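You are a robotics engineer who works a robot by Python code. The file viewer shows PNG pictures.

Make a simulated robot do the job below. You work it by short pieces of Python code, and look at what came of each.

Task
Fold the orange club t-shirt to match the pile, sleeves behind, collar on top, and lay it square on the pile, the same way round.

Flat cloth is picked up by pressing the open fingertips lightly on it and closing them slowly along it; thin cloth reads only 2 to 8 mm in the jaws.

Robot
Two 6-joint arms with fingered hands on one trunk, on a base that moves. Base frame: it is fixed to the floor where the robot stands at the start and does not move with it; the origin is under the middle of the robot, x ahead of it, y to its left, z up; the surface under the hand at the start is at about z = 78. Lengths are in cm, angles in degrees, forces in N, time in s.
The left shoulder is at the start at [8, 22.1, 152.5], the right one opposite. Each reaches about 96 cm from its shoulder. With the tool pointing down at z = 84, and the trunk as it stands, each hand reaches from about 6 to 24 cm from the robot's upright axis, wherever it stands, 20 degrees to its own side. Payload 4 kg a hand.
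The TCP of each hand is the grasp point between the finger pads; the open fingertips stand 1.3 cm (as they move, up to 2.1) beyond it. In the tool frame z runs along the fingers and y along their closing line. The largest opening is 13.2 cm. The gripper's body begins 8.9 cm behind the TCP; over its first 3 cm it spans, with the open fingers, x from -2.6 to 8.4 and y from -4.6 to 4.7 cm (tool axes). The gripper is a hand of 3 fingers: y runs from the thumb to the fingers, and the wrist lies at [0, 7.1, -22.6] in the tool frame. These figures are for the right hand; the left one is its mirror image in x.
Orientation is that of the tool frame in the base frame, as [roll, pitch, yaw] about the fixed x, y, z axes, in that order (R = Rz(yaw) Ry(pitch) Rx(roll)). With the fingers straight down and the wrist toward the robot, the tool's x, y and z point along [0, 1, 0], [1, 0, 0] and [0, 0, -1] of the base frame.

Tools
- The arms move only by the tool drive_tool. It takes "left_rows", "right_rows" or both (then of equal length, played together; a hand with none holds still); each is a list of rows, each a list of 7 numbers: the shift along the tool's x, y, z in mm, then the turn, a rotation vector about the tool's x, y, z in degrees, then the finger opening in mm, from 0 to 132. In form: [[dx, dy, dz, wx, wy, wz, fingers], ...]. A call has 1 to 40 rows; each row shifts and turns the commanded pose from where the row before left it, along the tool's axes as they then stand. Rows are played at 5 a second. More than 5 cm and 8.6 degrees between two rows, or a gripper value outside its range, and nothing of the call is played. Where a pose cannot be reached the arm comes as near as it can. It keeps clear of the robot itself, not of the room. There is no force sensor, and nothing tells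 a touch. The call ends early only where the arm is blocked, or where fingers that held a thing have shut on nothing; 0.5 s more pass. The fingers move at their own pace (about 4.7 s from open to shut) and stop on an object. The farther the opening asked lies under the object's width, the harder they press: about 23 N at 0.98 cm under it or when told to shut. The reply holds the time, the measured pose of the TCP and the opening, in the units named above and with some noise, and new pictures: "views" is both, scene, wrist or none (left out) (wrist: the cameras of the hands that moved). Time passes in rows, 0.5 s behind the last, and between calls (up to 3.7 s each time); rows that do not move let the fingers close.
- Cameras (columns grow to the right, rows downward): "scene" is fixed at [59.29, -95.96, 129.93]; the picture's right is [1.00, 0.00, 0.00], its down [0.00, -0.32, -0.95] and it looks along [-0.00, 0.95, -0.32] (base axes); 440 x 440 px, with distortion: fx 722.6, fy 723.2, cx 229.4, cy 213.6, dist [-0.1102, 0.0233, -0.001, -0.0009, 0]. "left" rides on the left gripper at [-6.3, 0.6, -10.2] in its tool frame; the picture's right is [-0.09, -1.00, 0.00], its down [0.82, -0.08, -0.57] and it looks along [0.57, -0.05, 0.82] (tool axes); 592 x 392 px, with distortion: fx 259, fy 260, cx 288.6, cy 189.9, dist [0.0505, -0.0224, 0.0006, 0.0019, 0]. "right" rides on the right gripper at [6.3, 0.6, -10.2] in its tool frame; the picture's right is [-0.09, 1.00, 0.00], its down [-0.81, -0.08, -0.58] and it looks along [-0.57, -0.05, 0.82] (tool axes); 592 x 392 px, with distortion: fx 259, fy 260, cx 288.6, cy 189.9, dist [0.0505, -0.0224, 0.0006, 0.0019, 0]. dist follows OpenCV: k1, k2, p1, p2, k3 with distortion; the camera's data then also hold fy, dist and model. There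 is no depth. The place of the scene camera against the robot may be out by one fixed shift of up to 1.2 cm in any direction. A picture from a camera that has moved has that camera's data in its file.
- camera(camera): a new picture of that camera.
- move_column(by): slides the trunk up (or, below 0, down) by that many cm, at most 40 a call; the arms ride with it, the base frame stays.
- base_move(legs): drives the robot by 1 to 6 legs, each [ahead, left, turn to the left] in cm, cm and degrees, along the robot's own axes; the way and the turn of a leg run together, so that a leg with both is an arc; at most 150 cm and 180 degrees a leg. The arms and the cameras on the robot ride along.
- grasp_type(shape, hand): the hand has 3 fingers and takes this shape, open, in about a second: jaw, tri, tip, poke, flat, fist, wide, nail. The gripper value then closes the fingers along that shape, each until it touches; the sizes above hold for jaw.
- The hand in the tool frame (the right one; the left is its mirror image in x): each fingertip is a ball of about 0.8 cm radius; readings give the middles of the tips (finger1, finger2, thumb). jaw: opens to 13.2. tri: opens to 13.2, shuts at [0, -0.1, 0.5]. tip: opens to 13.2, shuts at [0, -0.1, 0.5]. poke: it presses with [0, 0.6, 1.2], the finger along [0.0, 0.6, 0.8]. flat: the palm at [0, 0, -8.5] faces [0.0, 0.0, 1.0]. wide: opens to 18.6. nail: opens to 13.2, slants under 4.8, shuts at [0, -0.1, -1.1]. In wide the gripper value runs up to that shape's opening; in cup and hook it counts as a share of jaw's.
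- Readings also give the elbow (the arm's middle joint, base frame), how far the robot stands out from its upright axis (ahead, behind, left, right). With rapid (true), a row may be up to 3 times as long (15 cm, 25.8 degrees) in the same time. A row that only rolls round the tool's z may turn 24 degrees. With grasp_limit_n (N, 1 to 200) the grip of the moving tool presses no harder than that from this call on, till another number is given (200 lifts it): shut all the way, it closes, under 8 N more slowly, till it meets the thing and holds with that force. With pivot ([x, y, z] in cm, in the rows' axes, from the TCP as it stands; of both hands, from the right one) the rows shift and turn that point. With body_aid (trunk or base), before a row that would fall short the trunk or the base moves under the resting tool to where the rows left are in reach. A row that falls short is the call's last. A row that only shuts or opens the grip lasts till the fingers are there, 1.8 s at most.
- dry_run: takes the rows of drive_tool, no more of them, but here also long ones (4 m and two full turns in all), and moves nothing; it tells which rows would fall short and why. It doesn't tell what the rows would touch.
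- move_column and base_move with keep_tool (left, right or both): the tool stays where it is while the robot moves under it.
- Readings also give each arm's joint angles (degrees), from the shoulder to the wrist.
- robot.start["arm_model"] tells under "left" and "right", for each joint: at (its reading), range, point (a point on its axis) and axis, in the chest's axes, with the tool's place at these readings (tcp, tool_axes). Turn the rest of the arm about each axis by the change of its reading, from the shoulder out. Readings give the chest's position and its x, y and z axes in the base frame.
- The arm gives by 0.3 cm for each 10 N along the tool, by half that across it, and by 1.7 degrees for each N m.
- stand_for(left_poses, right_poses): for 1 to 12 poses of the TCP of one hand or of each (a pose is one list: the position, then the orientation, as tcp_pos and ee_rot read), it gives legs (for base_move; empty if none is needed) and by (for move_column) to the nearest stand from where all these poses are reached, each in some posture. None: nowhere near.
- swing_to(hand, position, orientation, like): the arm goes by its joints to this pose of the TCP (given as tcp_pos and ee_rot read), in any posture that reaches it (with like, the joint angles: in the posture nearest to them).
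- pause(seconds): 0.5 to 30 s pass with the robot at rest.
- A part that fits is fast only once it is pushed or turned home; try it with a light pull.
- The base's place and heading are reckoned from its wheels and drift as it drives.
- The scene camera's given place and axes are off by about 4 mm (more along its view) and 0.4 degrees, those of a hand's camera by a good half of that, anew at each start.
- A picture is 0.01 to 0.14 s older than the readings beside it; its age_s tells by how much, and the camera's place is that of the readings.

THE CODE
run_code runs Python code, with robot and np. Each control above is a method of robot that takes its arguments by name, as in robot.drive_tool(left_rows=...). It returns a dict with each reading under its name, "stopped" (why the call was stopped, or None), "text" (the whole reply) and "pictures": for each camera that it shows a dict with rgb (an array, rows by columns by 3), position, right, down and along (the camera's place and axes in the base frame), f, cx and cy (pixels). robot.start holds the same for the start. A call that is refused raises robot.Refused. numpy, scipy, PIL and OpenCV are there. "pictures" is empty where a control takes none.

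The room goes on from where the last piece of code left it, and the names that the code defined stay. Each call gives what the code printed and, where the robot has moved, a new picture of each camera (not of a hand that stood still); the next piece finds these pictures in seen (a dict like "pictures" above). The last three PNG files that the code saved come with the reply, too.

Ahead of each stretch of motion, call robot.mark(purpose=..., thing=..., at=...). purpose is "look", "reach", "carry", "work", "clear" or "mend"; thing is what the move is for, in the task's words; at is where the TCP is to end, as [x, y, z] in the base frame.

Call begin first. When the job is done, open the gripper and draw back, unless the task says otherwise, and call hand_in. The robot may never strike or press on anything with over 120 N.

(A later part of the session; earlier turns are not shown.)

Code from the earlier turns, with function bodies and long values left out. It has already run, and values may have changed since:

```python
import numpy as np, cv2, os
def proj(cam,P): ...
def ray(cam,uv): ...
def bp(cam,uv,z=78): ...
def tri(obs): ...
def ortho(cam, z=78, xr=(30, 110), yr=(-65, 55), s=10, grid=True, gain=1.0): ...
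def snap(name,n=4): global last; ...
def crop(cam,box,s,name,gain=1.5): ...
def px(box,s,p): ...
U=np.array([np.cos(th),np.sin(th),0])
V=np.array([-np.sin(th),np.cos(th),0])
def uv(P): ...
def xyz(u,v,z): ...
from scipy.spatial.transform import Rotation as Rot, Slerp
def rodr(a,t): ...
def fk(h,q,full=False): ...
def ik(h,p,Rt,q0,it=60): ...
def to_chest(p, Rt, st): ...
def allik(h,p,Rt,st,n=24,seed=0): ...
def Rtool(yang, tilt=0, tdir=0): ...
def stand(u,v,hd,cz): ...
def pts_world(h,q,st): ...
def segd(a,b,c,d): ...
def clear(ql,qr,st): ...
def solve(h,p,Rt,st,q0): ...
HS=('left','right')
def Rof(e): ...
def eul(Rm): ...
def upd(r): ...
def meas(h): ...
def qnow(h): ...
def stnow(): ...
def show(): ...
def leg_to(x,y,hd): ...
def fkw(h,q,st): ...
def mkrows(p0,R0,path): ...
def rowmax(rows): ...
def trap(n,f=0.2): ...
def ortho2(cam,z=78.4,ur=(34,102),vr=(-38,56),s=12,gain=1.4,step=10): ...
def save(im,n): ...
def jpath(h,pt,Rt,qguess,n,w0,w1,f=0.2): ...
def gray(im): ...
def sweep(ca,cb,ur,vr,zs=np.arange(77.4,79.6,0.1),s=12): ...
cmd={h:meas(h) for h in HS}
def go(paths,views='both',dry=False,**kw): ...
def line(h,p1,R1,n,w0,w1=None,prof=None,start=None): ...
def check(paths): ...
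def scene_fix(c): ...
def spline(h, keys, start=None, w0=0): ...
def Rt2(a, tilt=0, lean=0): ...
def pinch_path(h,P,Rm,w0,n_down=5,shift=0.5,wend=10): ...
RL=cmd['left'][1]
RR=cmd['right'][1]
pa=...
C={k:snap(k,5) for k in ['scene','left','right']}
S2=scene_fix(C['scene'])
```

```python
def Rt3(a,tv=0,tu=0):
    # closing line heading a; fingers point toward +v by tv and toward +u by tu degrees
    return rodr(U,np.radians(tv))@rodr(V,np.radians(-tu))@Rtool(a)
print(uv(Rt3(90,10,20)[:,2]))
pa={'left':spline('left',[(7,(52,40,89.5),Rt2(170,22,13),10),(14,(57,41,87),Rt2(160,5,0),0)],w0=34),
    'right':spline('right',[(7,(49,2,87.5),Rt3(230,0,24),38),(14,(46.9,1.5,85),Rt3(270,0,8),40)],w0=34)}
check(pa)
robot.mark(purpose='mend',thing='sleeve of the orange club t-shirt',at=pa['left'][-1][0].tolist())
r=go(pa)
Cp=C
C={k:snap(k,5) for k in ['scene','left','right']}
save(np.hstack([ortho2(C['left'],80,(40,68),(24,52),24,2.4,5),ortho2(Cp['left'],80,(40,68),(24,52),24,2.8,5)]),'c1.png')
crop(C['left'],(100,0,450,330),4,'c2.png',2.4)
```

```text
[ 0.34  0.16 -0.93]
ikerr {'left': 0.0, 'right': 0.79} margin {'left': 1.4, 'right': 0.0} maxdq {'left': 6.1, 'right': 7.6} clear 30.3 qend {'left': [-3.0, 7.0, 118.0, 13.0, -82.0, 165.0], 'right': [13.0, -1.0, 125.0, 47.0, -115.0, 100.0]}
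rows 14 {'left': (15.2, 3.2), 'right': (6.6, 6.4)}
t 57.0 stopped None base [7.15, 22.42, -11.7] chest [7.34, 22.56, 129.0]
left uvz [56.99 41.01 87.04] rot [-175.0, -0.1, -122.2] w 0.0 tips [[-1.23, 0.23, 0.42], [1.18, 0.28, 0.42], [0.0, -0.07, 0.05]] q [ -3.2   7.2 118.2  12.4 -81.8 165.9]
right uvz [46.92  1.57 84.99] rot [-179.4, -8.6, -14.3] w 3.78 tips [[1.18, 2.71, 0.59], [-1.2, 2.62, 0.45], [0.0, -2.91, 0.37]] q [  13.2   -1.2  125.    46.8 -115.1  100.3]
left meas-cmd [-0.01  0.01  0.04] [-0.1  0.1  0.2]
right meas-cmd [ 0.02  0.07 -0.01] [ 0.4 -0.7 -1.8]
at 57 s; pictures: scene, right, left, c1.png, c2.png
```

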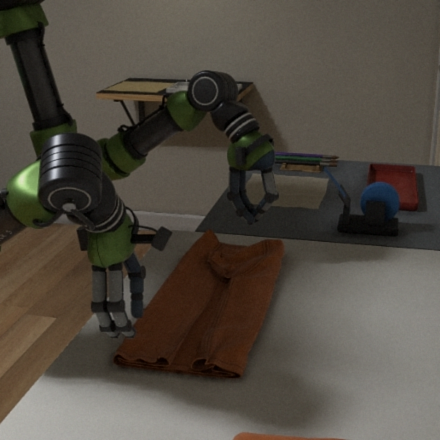

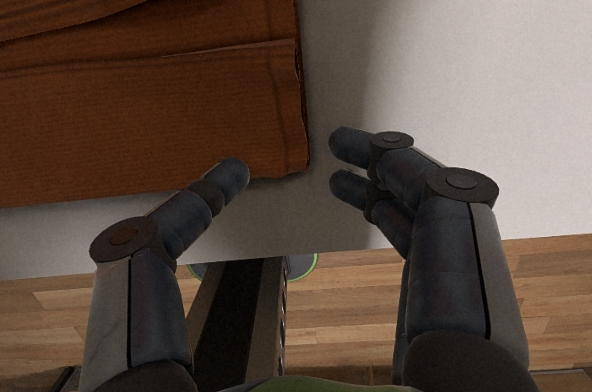

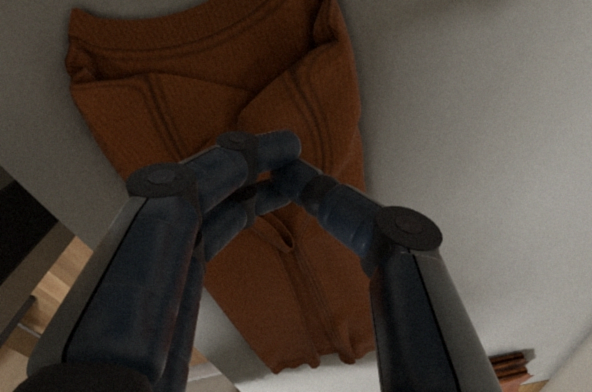

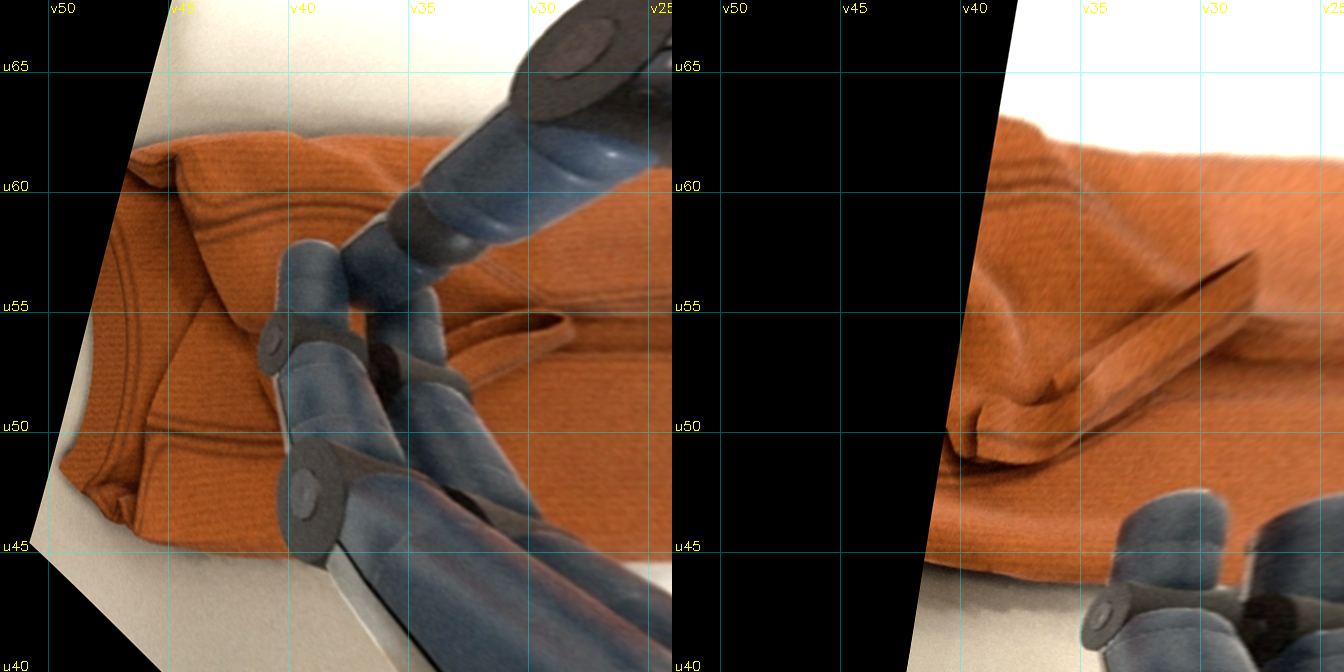

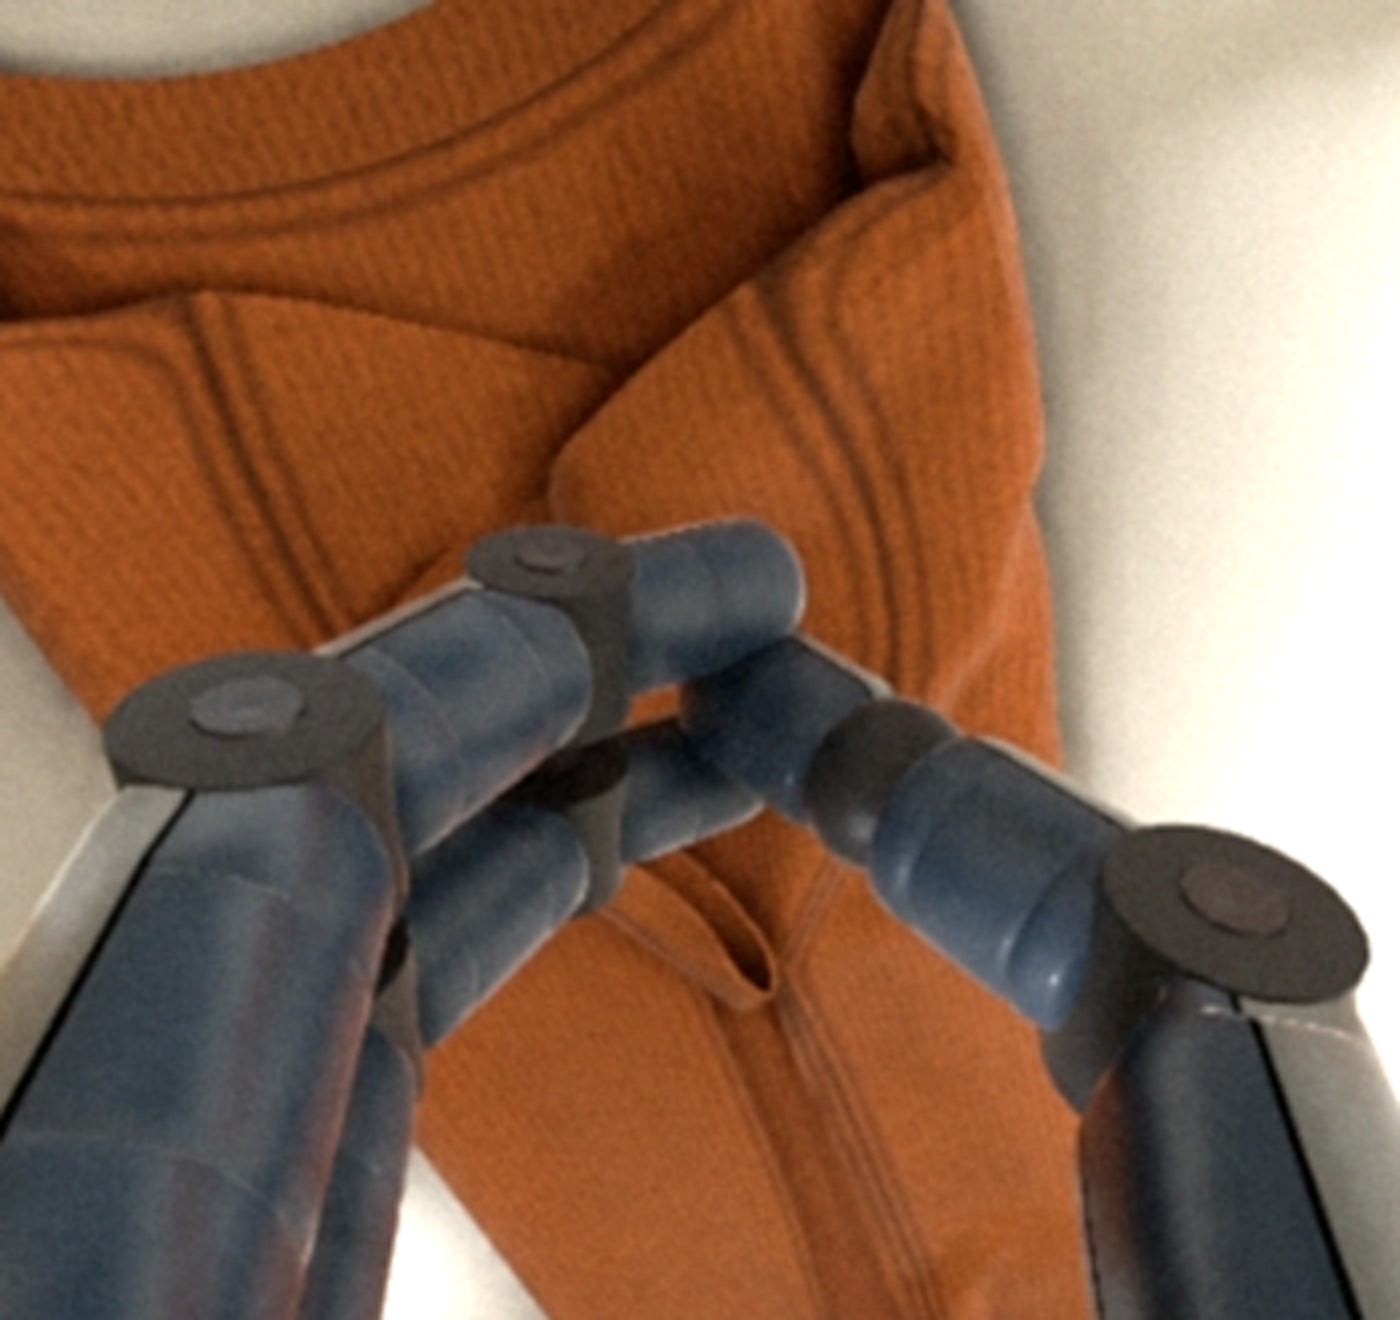

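```python
cmd['right']=meas('right')
Sc=scene_fix(C['scene'])
def T(*o):
    P,e=tri(list(o)); return uv(P).round(1),[x.tolist() for x in e]
print('cuff low corner',T((C['left'],px((100,0),4,(768,1000))),(Cp['left'],px((180,0),5,(738,603)))))
print('cuff low corner2',T((Cp['right'],px((240,250),7,(402,272))),(Cp['left'],px((180,0),5,(738,603)))))
print('cuff tip',T((Cp['right'],px((240,250),7,(481,589))),(Cp['left'],px((180,0),5,(600,130)))))
print('cuff tip fold',T((Cp['right'],px((240,250),7,(583,572))),(Cp['left'],px((180,0),5,(462,147)))))
print('far shoulder seam',T((C['left'],px((100,0),4,(755,288))),(Cp['right'],px((240,250),7,(200,502)))))
print('far shoulder seam',T((C['left'],px((100,0),4,(755,288))),(Sc,px((170,220),10,(955,200)))))
print('near shoulder seam',T((C['left'],px((100,0),4,(190,297))),(Cp['right'],px((240,250),7,(540,700)))))
print('armpit',T((C['left'],px((100,0),4,(785,965))),(Cp['right'],px((240,250),7,(365,238)))))
```

```text
cuff low corner (array([55. , 30.4, 81.8]), [[-0.1, -2.2], [0.4, 1.9]])
cuff low corner2 (array([55.5, 29.3, 80.3]), [[-6.4, 1.2], [-8.9, -1.1]])
cuff tip (array([51.6, 38.8, 79.8]), [[1.2, -0.0], [2.8, 0.1]])
cuff tip fold (array([50.2, 38.2, 78.4]), [[-0.4, -0.0], [-0.9, 0.0]])
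far shoulder seam (array([58.7, 43.9, 81.2]), [[7.5, -0.0], [1.8, 1.7]])
far shoulder seam (array([58.4, 44.1, 81.3]), [[1.0, -0.5], [-0.3, -0.0]])
near shoulder seam (array([50. , 45.7, 78.7]), [[3.8, -0.4], [0.6, 1.4]])
armpit (array([55.5, 28.8, 79.7]), [[2.3, 0.1], [1.3, 1.0]])
at 57 s; pictures: none, as the robot has not moved
```

```python
Rs=Rt2(158,5,0)
pa={'left':spline('left',[(4,(56,37.5,82.2),Rs,0),(6,(54.6,36.6,80.5),Rs,0),(9,(51.6,35.2,80.4),Rs,0),(12,(48.6,33.8,80.6),Rs,0),(16,(49,31,86),Rt2(150,5,0),15)])}
check(pa)
robot.mark(purpose='mend',thing='sleeve of the orange club t-shirt',at=xyz(48.6,33.8,80.6).tolist())
r=go(pa)
C={k:snap(k,5) for k in ['scene','left']}
crop(C['scene'],(105,205,305,385),6,'c3.png',2.4)
```

```text
ikerr {'left': 0.75} margin {'left': 0.0} maxdq {'left': 3.4} clear 21.3 qend {'left': [-19.0, -2.0, 127.0, 9.0, -81.0, 170.0]}
rows 16 {'left': (20.7, 2.0)}
t 59.9 stopped None base [7.15, 22.42, -11.7] chest [7.32, 22.54, 129.0]
left uvz [49.06 34.37 80.51] rot [-175.1, 0.0, -124.8] w 0.0 tips [[-1.24, 0.21, 0.24], [1.19, 0.17, 0.27], [0.06, 0.11, -0.02]] q [-15.2  -6.9 122.1   5.9 -70.6 172.4]
right uvz [46.96  1.57 84.97] rot [-179.4, -8.5, -14.3] w 3.78 tips [[1.18, 2.71, 0.59], [-1.2, 2.62, 0.45], [0.0, -2.91, 0.37]] q [  13.2   -1.1  124.9   46.8 -115.   100.3]
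left meas-cmd [ 0.06  3.37 -5.49] [0.1 0.1 7.6]
at 60 s; pictures: scene, left, c3.png
```

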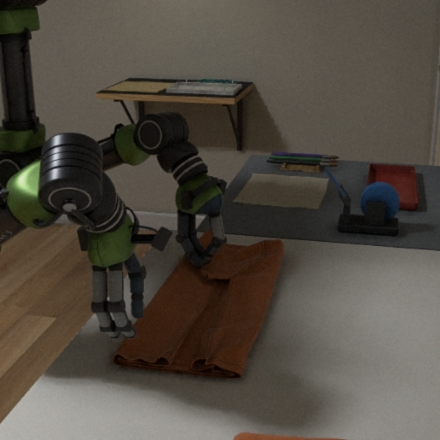

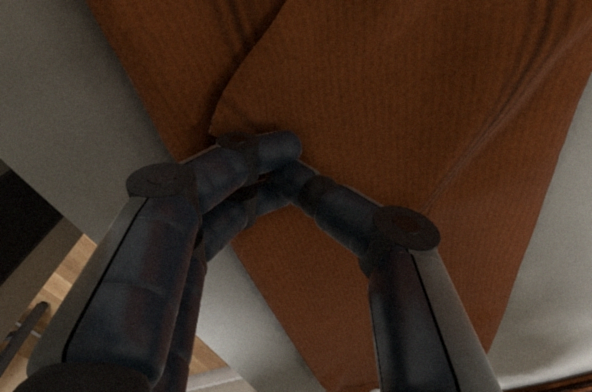

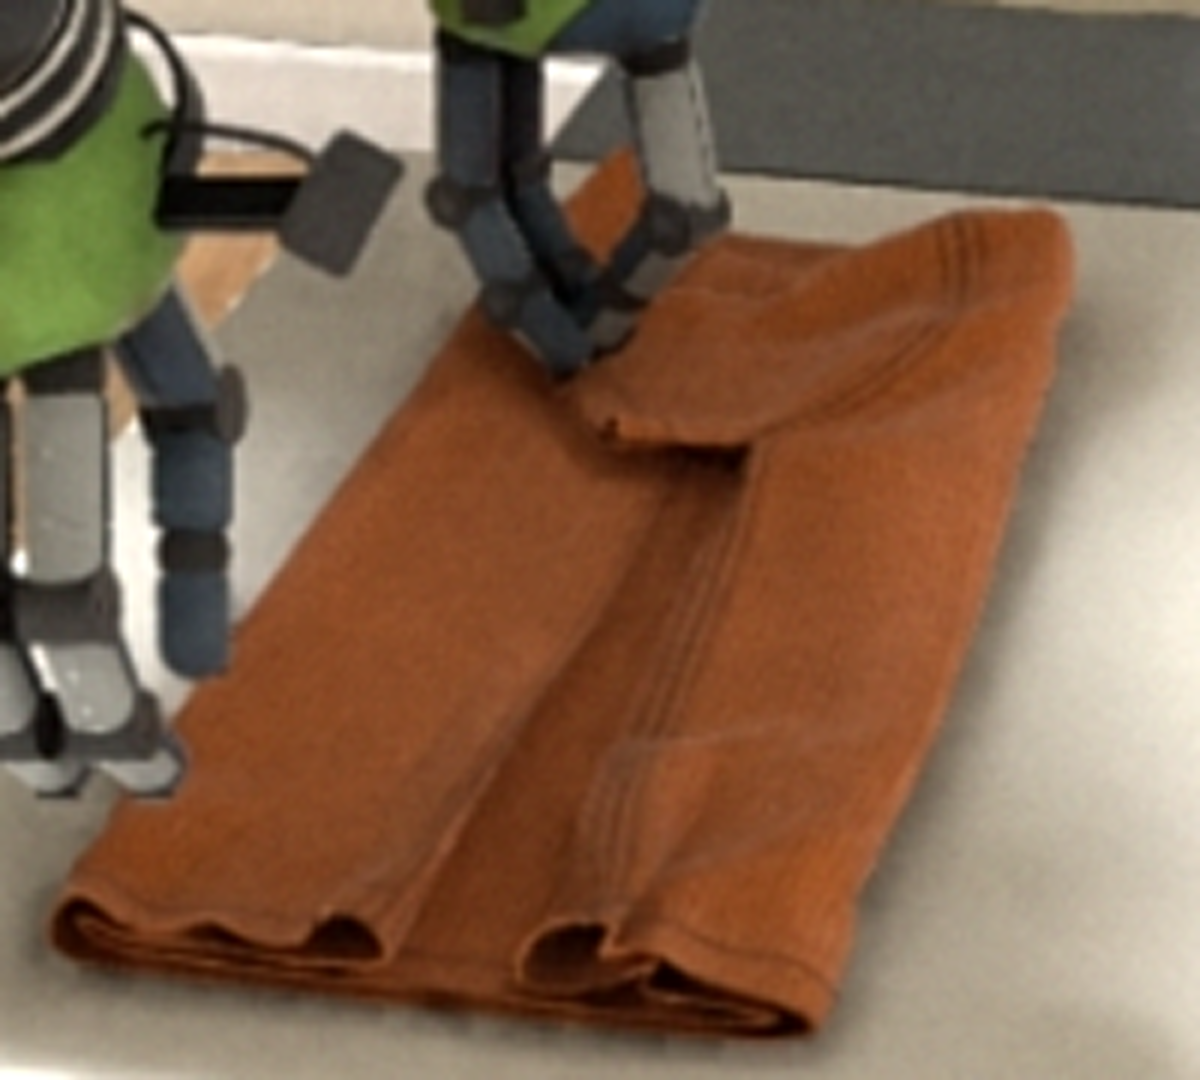

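```python
cmd['left']=meas('left')
def go(paths,views='both',dry=False,**kw):
    rows={h:mkrows(*cmd[h],paths[h]) for h in paths}
    args={h+'_rows':rows[h] for h in rows}
    print('rows',len(next(iter(rows.values()))),{h:tuple(map(float,rowmax(rows[h]))) for h in rows})
    if dry:
        print(robot.dry_run(**args)['text']); return
    r=upd(robot.drive_tool(views=views,**args,**kw))
    show()
    for h in paths:
        cmd[h]=paths[h][-1][:2]
        dp=uv(meas(h)[0]-cmd[h][0]); da=np.degrees(Rot.from_matrix(meas(h)[1]@cmd[h][1].T).as_rotvec())
        print(h,'meas-cmd',dp.round(2),da.round(1))
        if np.linalg.norm(dp)>1 or np.linalg.norm(da)>2: print('!! OFF',r['text'][:300]); cmd[h]=meas(h)
    return r
pa={'left':spline('left',[(4,(50,33.5,86),Rt2(148,4,0),12),(12,(58,16,87.5),Rt3(115,0,-3),42),(19,(60.3,1.5,84.5),Rt3(90,0,-7),42)])}
check(pa); go(pa,dry=True)
```

```text
ikerr {'left': 0.0} margin {'left': 2.3} maxdq {'left': 7.4} clear 2.9 qend {'left': [-36.0, 47.0, 50.0, 36.0, -79.0, 126.0]}
rows 19 {'left': (30.3, 4.2)}
every row is in reach
left fingertips at the last pose, as now bent (base frame): [[60.3, -11.5, 84.1], [58.0, -11.0, 84.4], [59.2, -11.4, 84.6]]
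at 60 s; pictures: scene
```

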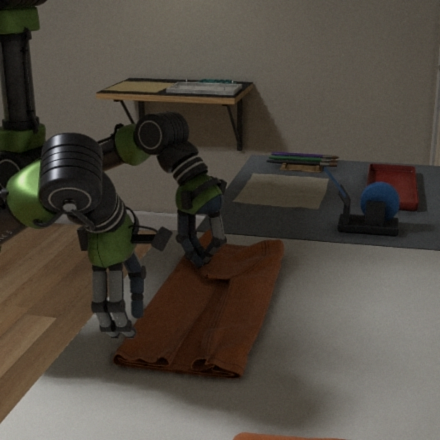

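```python
robot.mark(purpose='reach',thing='hem of the orange club t-shirt',at=xyz(60.3,1.5,79.4).tolist())
r=go(pa)
C={k:snap(k,4) for k in ['scene','left','right']}
save(np.hstack([ortho2(C['left'],78.8,(40,68),(-6,22),24,2.4,5),ortho2(C['right'],78.8,(40,68),(-6,22),24,2.4,5)]),'c1.png')
```

```text
rows 19 {'left': (30.3, 4.2)}
t 65.1 stopped None base [7.15, 22.42, -11.7] chest [7.4, 22.41, 129.0]
left uvz [60.22  1.46 84.65] rot [-179.9, -6.8, 167.6] w 4.15 tips [[-1.2, 2.98, 0.48], [1.16, 2.85, 0.46], [0.01, -2.98, 0.43]] q [-35.8  47.4  50.3  36.1 -78.8 126.3]
right uvz [46.92  1.51 84.99] rot [-179.3, -8.6, -14.3] w 3.78 tips [[1.18, 2.71, 0.59], [-1.2, 2.62, 0.45], [0.0, -2.91, 0.37]] q [  13.2   -1.2  125.2   46.9 -115.1  100.4]
left meas-cmd [-0.08 -0.04  0.15] [-0.1 -0.2  0. ]
at 65 s; pictures: scene, left, c1.png
```

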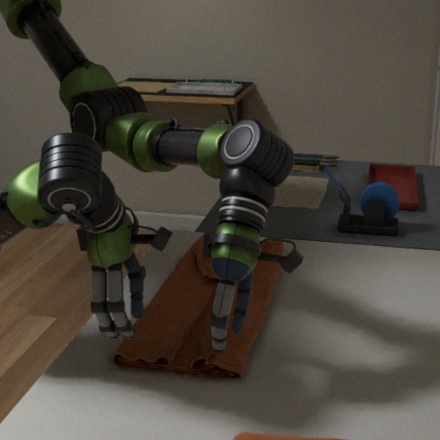

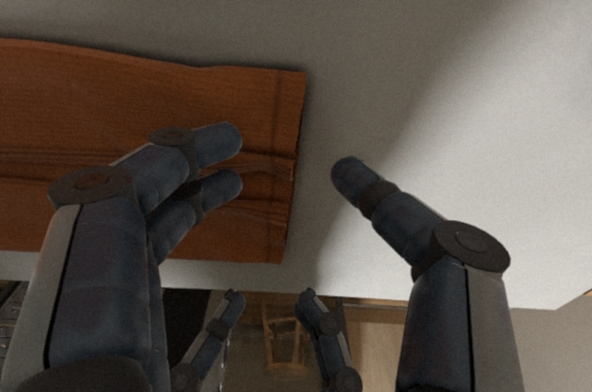

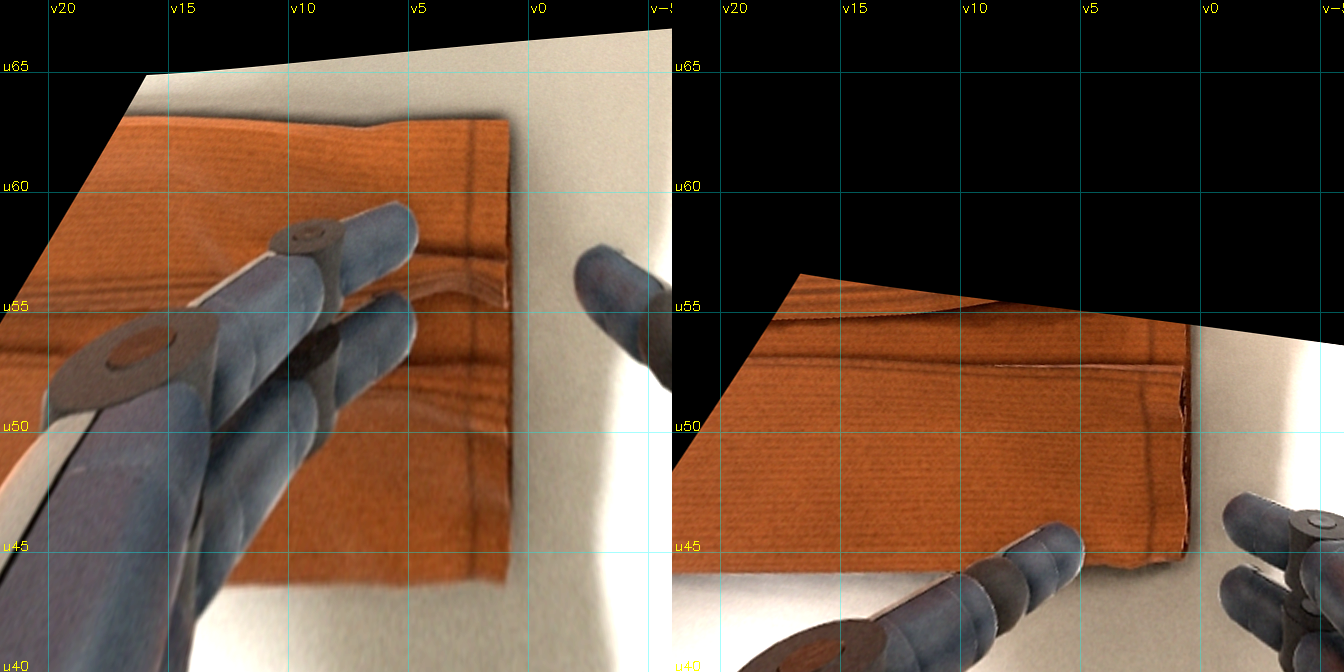

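```python
def pinch_v(h,u,v,z,a,tv0,tv1,tu,w0,wnow,dz=-0.1,dirv=1,wend=12):
    P=xyz(u,v,z); out=line(h,P,Rt3(a,tv0,tu),6,wnow,w0,prof=np.array([.15,.45,.75,.9,.97,1]))
    out=[(p,Rm,w0) for p,Rm,w in out]
    ws=[w0]+list(np.arange(w0-5,12,-5))+[7,0,0]
    tot=(w0-wend)
    for i,w in enumerate(ws):
        s=min(1,(i+0.8)*5/tot)
        out.append((xyz(u,v+dirv*s*tot/20,z+dz*s),Rt3(a,tv0+(tv1-tv0)*s,tu),float(w)))
    return out
pa={'left':pinch_v('left',60.6,2.1,79.45,90,8,12,-7,36,42),'right':pinch_v('right',47.0,2.1,79.45,269,4,8,9,36,38)}
check(pa); go(pa,dry=True)
```

```text
ikerr {'left': 0.01, 'right': 0.01} margin {'left': 23.4, 'right': 1.2} maxdq {'left': 6.5, 'right': 2.5} clear 3.3 qend {'left': [-38.0, 56.0, 25.0, 27.0, -71.0, 123.0], 'right': [15.0, -5.0, 117.0, 52.0, -107.0, 92.0]}
rows 14 {'left': (15.3, 2.4), 'right': (16.7, 1.1)}
every row is in reach
left fingertips at the last pose, as now bent (base frame): [[61.6, -7.1, 79.4], [59.2, -6.7, 79.7], [59.2, -12.6, 78.4]]
right fingertips at the last pose, as now bent (base frame): [[47.3, -9.7, 78.5], [45.0, -9.1, 78.3], [47.4, -4.0, 79.3]]
at 65 s; pictures: scene
```

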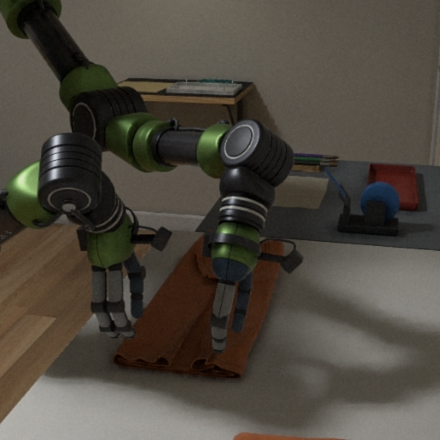

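```python
robot.mark(purpose='reach',thing='hem of the orange club t-shirt',at=pa['left'][-1][0].tolist())
r=go(pa)
C={k:snap(k,5) for k in ['scene','left','right']}
crop(C['right'],(170,40,400,260),5,'c1.png',2.4)
crop(C['left'],(170,60,400,280),5,'c2.png',2.4)
crop(C['scene'],(95,290,275,400),7,'c3.png',2.6)
```

```text
rows 14 {'left': (15.3, 2.4), 'right': (16.7, 1.1)}
t 69.0 stopped None base [7.15, 22.42, -11.7] chest [7.37, 22.42, 129.0]
left uvz [60.58  3.28 79.48] rot [167.9, -6.8, 169.0] w 0.84 tips [[-1.2, 0.76, 0.42], [1.18, 0.82, 0.33], [-0.03, -0.82, 0.08]] q [-37.7  56.6  25.4  27.2 -70.7 123.5]
right uvz [47.03  3.19 79.44] rot [-172.1, -8.8, -14.6] w 0.81 tips [[1.14, 0.69, 0.22], [-1.14, 0.75, 0.33], [0.07, -0.62, 0.1]] q [  15.    -4.7  116.8   51.5 -107.4   92.6]
left meas-cmd [-0.02 -0.02  0.13] [ 0.  -0.  -0.1]
right meas-cmd [ 0.03 -0.11  0.09] [-0.3  0.1  0. ]
at 69 s; pictures: scene, right, left, c1.png, c2.png, c3.png
```

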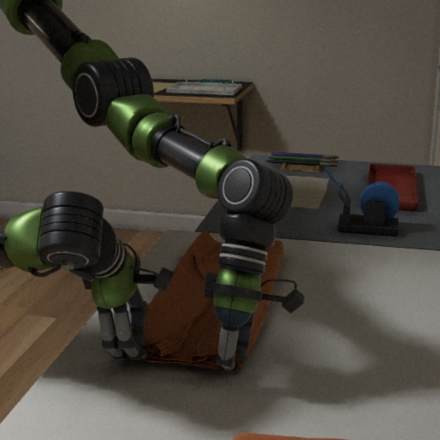

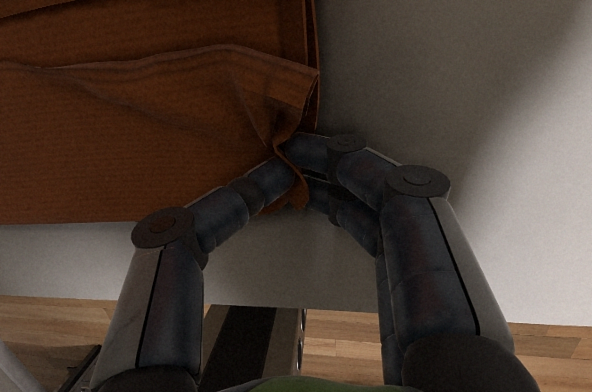

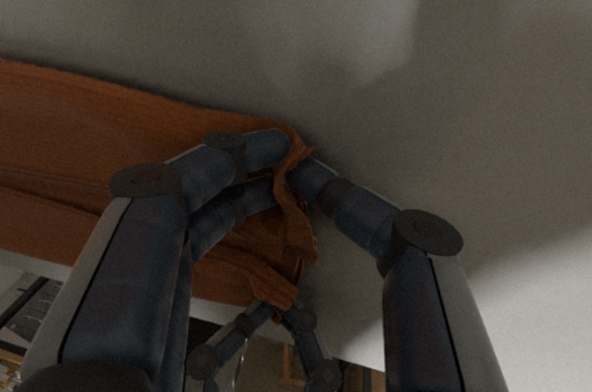

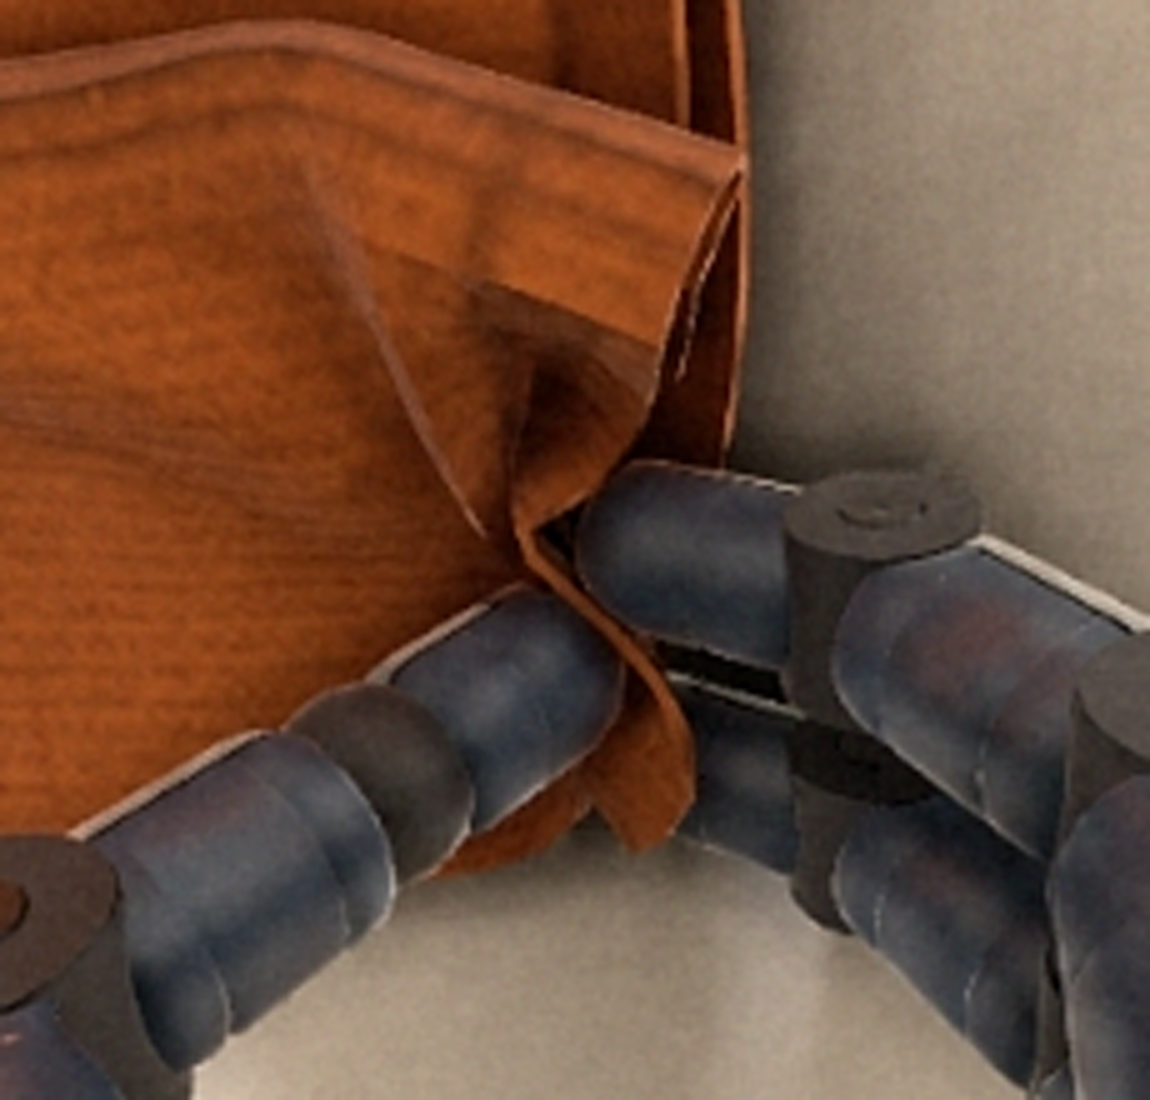

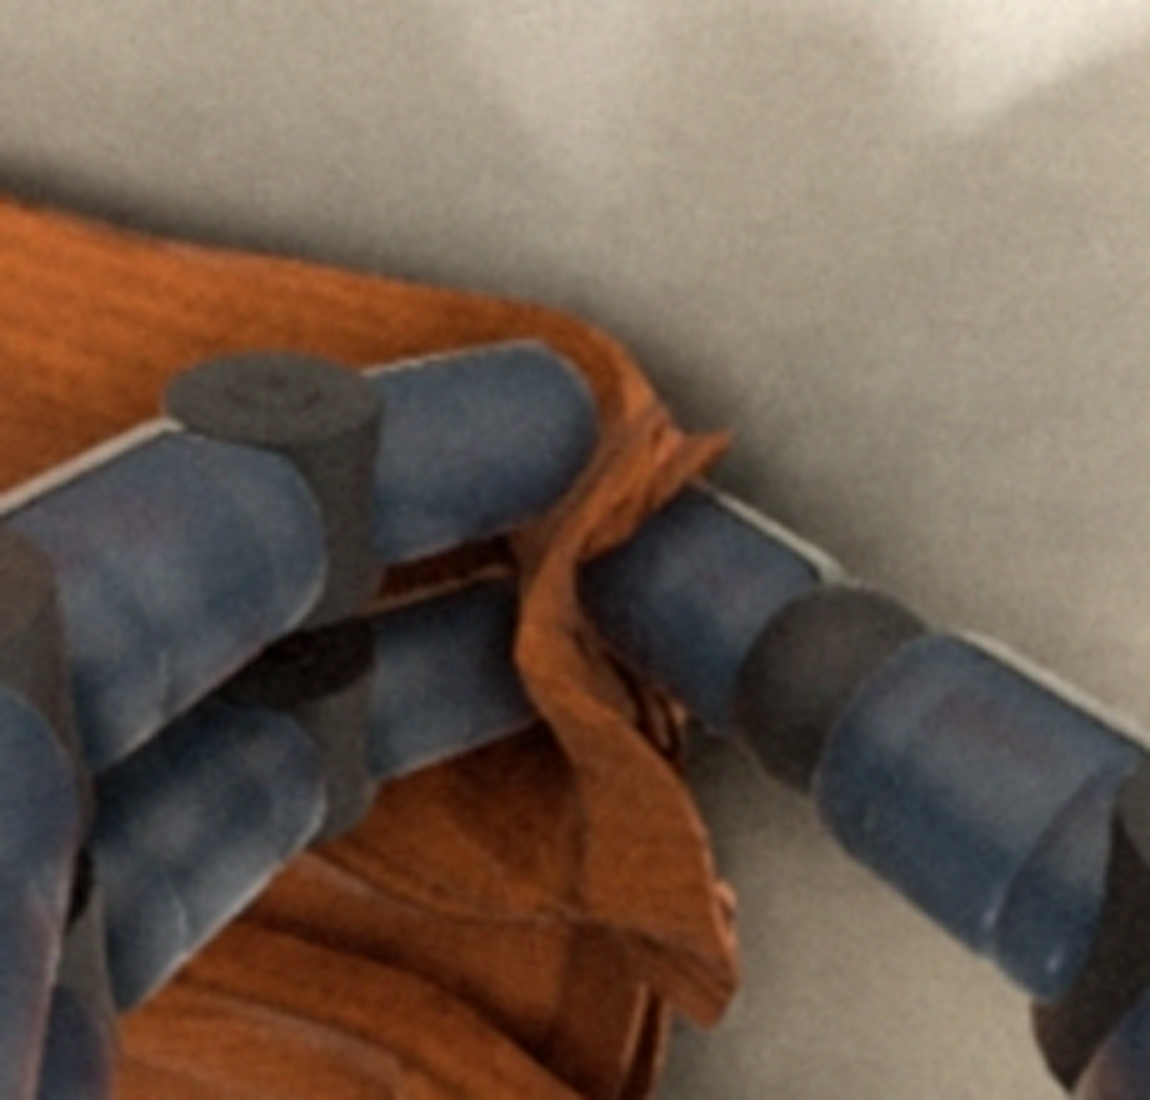

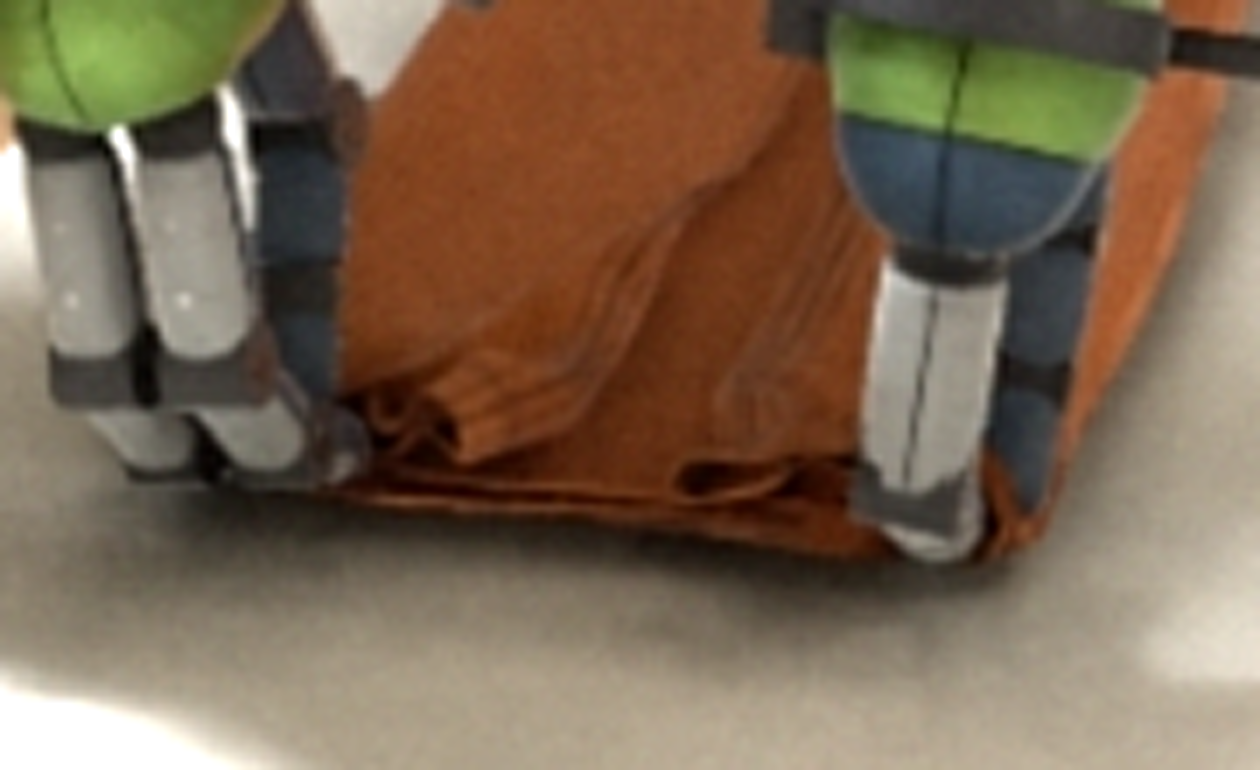

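```python
n=26; ss=trap(n,.2); pa={'left':[],'right':[]}
for s in ss:
    t=np.radians(165*s); v=24.6-21.3*np.cos(t)+0.3*s; z=79.38+15.5*np.sin(t)
    b=np.sin(np.pi*s)
    pa['left'].append((xyz(60.6+.1*s,v,z),Rt3(90+10*b,12-37*s,-7+7*b),0))
    pa['right'].append((xyz(47.0-.2*s,v,z),Rt3(269-8*b,8-23*s,9+12*b+5*s),0))
print(uv(pa['left'][-1][0]))
check(pa)
st=stnow(); q={h:qnow(h) for h in HS}
for i in range(n):
    for h in HS: q[h],e=solve(h,*pa[h][i][:2],st,q[h])
    if i%3==1: print(i,q['left'].round(0),q['right'].round(0),round(clear(q['left'],q['right'],st),1))
go(pa,dry=True)
```

```text
[60.7  45.47 83.39]
ikerr {'left': 0.01, 'right': 0.02} margin {'left': 0.2, 'right': 6.7} maxdq {'left': 8.1, 'right': 6.3} clear -1.3 qend {'left': [16.0, 28.0, 72.0, 68.0, -115.0, 98.0], 'right': [-54.0, 25.0, 87.0, 5.0, -85.0, 140.0]}
1 [-38.  53.  32.  27. -73. 125.] [  15.   -5.  118.   52. -107.   93.] 3.6
4 [-36.  45.  54.  27. -82. 131.] [  12.   -6.  127.   50. -106.   99.] 4.1
7 [-32.  38.  76.  29. -90. 136.] [   1.   -6.  137.   43. -101.  110.] 4.8
10 [-24.  33.  92.  36. -97. 136.] [-17.  -3. 140.  29. -98. 122.] 5.4
13 [ -13.   28.  100.   46. -102.  133.] [-34.   5. 135.  15. -97. 131.] 4.1
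16 [  -1.   26.   99.   56. -107.  126.] [-46.  12. 122.   6. -95. 137.] 2.1
19 [   9.   26.   90.   65. -111.  115.] [-52.  19. 106.   4. -91. 140.] 0.0
22 [  15.   27.   78.   67. -114.  103.] [-54.  24.  92.   5. -86. 140.] -0.9
25 [  16.   28.   72.   68. -115.   98.] [-54.  25.  87.   5. -85. 140.] -1.3
rows 26 {'left': (29.6, 2.5), 'right': (29.6, 2.3)}
right hand would fall short: row 20, 21, 23 (row 20: the arm would meet the other arm; short by 0.3 cm and 0.0 degrees; another posture of the arm reaches the last pose; with body_aid the robot looks for a place from which the rows are in reach)
left fingertips at the last pose, as now bent (base frame): [[70.2, 31.6, 82.5], [67.9, 32.3, 82.9], [68.8, 30.6, 83.6]]
right fingertips at the last pose, as now bent (base frame): [[56.4, 33.5, 83.5], [54.1, 33.8, 82.9], [55.5, 34.9, 83.1]]
at 69 s; pictures: scene
```

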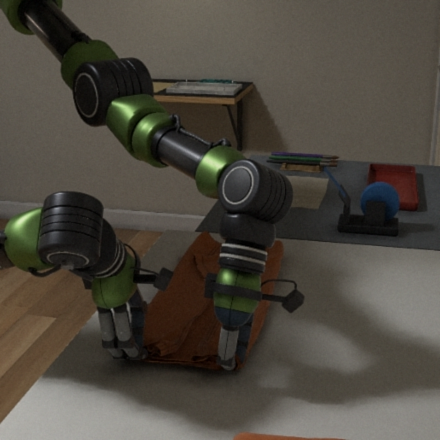

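```python
def arc(tvL,tuL,tvR,tuR,aL=97,aR=262,n=26):
    pa={'left':[],'right':[]}
    for s in trap(n,.2):
        t=np.radians(165*s); v=24.6-21.3*np.cos(t)+0.3*s; z=79.38+15.5*np.sin(t)
        b=np.sin(np.pi*s)
        pa['left'].append((xyz(60.6+.1*s,v,z),Rt3(90+6*b+(aL-90)*s,12+(tvL-12)*s,-7+5*b+(tuL+7)*s),0))
        pa['right'].append((xyz(47.0-.2*s,v,z),Rt3(269-4*b+(aR-269)*s,8+(tvR-8)*s,9+9*b+(tuR-9)*s),0))
    return pa
for args in [(-22,-3,-3,10),(-22,-3,0,8),(-22,0,-6,12),(-18,-3,2,10)]:
    print(args); check(arc(*args))
```

```text
(-22, -3, -3, 10)
ikerr {'left': 0.01, 'right': 0.02} margin {'left': 5.9, 'right': 7.5} maxdq {'left': 8.0, 'right': 5.7} clear 1.4 qend {'left': [16.0, 24.0, 81.0, 65.0, -109.0, 103.0], 'right': [-50.0, 20.0, 94.0, 12.0, -77.0, 146.0]}
(-22, -3, 0, 8)
ikerr {'left': 0.01, 'right': 0.02} margin {'left': 5.9, 'right': 7.4} maxdq {'left': 8.0, 'right': 5.6} clear 1.9 qend {'left': [16.0, 24.0, 81.0, 65.0, -109.0, 103.0], 'right': [-49.0, 20.0, 95.0, 16.0, -76.0, 146.0]}
(-22, 0, -6, 12)
ikerr {'left': 0.01, 'right': 0.02} margin {'left': 7.5, 'right': 7.6} maxdq {'left': 8.1, 'right': 5.8} clear 0.9 qend {'left': [16.0, 22.0, 83.0, 65.0, -107.0, 102.0], 'right': [-52.0, 21.0, 93.0, 9.0, -77.0, 146.0]}
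(-18, -3, 2, 10)
ikerr {'left': 0.01, 'right': 0.02} margin {'left': 5.6, 'right': 7.5} maxdq {'left': 7.9, 'right': 5.6} clear 1.5 qend {'left': [14.0, 24.0, 83.0, 61.0, -109.0, 104.0], 'right': [-49.0, 18.0, 96.0, 16.0, -73.0, 145.0]}
at 69 s; pictures: none, as the robot has not moved
```

```python
def okrun(paths):
    t=robot.dry_run(**{h+'_rows':mkrows(*cmd[h],paths[h]) for h in paths})['text']
    if not t.startswith('every row'): print(t)
    return t.startswith('every row')
pa=arc(-22,-3,-1,8)
if okrun(pa):
    robot.mark(purpose='work',thing='orange club t-shirt',at=pa['left'][-1][0].tolist())
    r=go(pa)
    C={k:snap(k,5) for k in ['scene','left','right']}
    crop(C['scene'],(130,180,330,340),7,'c3.png',2.6)
    save(np.hstack([ortho2(C['left'],80,(38,70),(20,54),20,2.4,5),ortho2(C['right'],80,(38,70),(20,54),20,2.4,5)]),'c1.png')
```

```text
rows 26 {'left': (29.6, 2.1), 'right': (29.6, 1.5)}
t 75.5 stopped None base [7.15, 22.42, -11.7] chest [7.47, 22.7, 129.0]
left uvz [60.64 45.48 83.39] rot [-158.6, -5.4, 173.2] w 0.31 tips [[-1.23, 0.59, 0.44], [1.24, 0.61, 0.39], [-0.01, -0.75, 0.19]] q [  15.2   24.3   81.2   64.6 -108.7  104. ]
right uvz [46.67 45.43 83.3 ] rot [179.9, -8.1, -20.3] w 0.34 tips [[1.25, 0.66, 0.42], [-1.17, 0.83, 0.41], [-0.02, -0.6, 0.2]] q [-48.6  19.8  94.8  15.2 -76.6 145.8]
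left meas-cmd [-0.06  0.01 -0.  ] [ 0.2 -0.   0.2]
right meas-cmd [-0.13 -0.04 -0.09] [-0.2  0.   0. ]
at 76 s; pictures: scene, right, left, c3.png, c1.png
```

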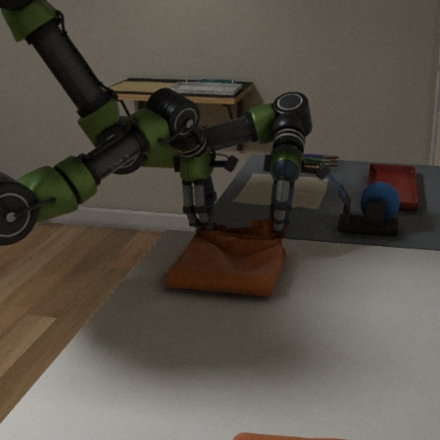

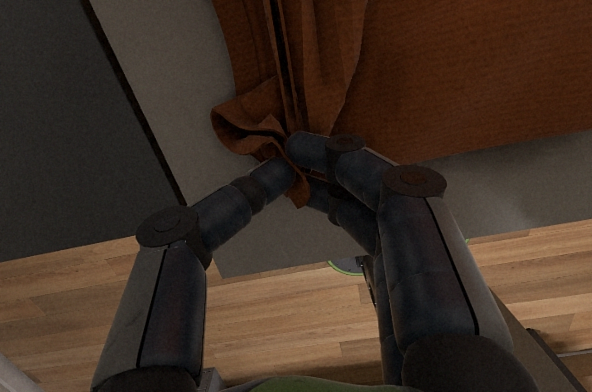

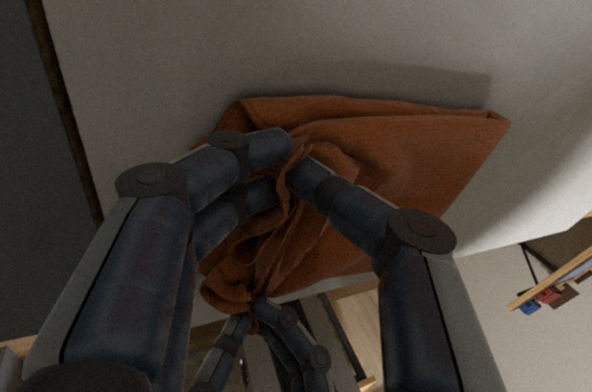

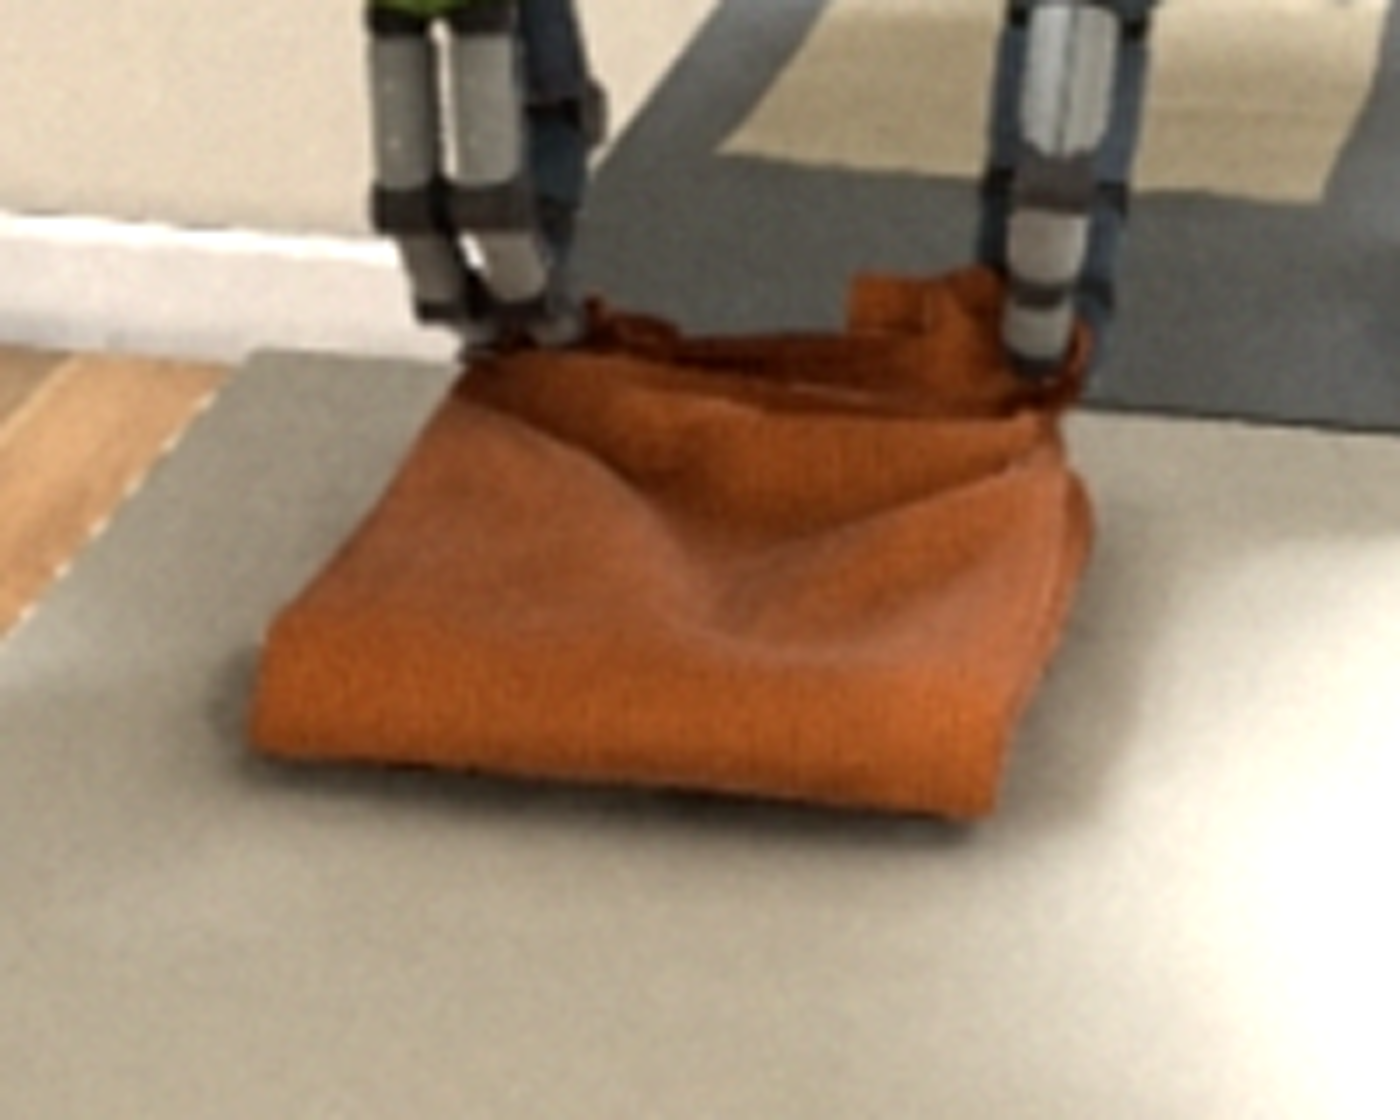

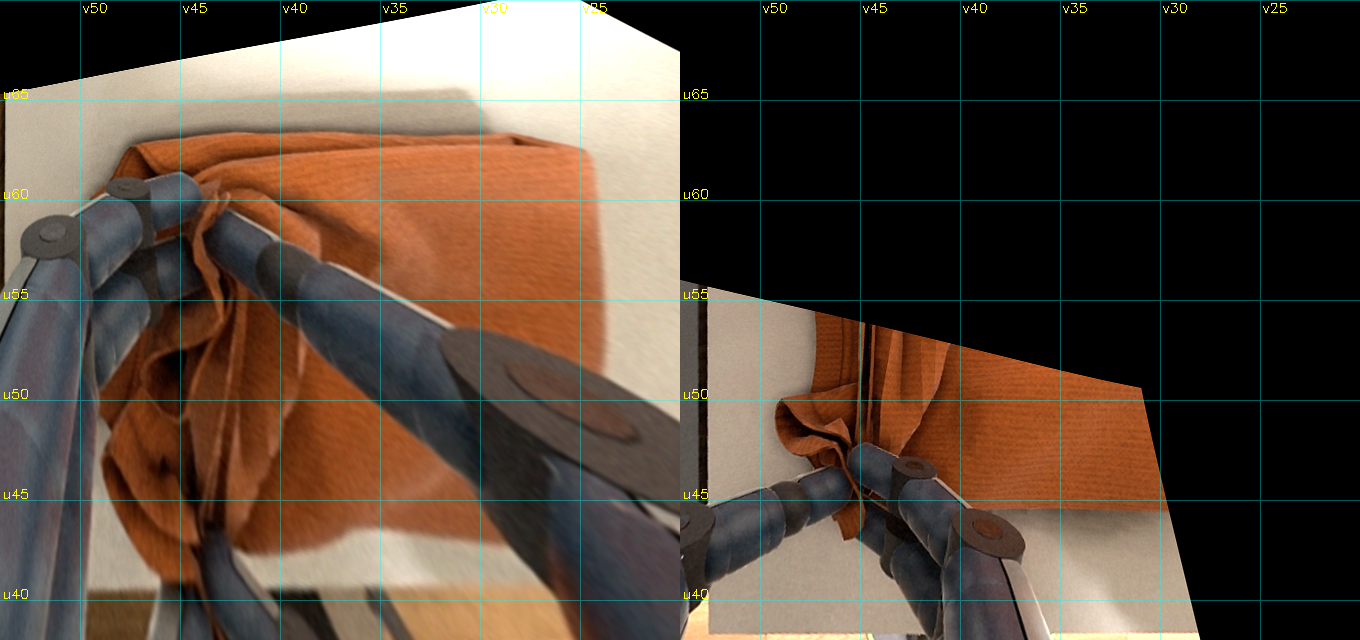

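```python
crop(C['left'],(180,80,420,340),5,'c1.png',2.8)
crop(C['right'],(190,0,420,220),5.5,'c2.png',2.8)
Sc=scene_fix(C['scene'])
print('fold far corner',T((Sc,px((130,180),7,(1003,745))),(C['left'],(510,123))))
for z in (79,80): print(z,uv(bp(Sc,[px((130,180),7,p) for p in [(255,700),(1003,745),(620,720)]],z)))
print(uv(bp(C['right'],[(212,0),(232,60)],78.7)))
```

```text
fold far corner (array([62.8, 25.9, 80.5]), [[-1.0, -0.4], [0.9, -2.3]])
79 [[44.15 27.49 79.  ]
 [62.48 28.88 79.  ]
 [53.15 28.3  79.  ]]
80 [[44.84 25.36 80.  ]
 [62.81 26.73 80.  ]
 [53.67 26.16 80.  ]]
[[54.69 47.5  78.7 ]
 [52.02 47.39 78.7 ]]
at 76 s; pictures: c1.png, c2.png
```

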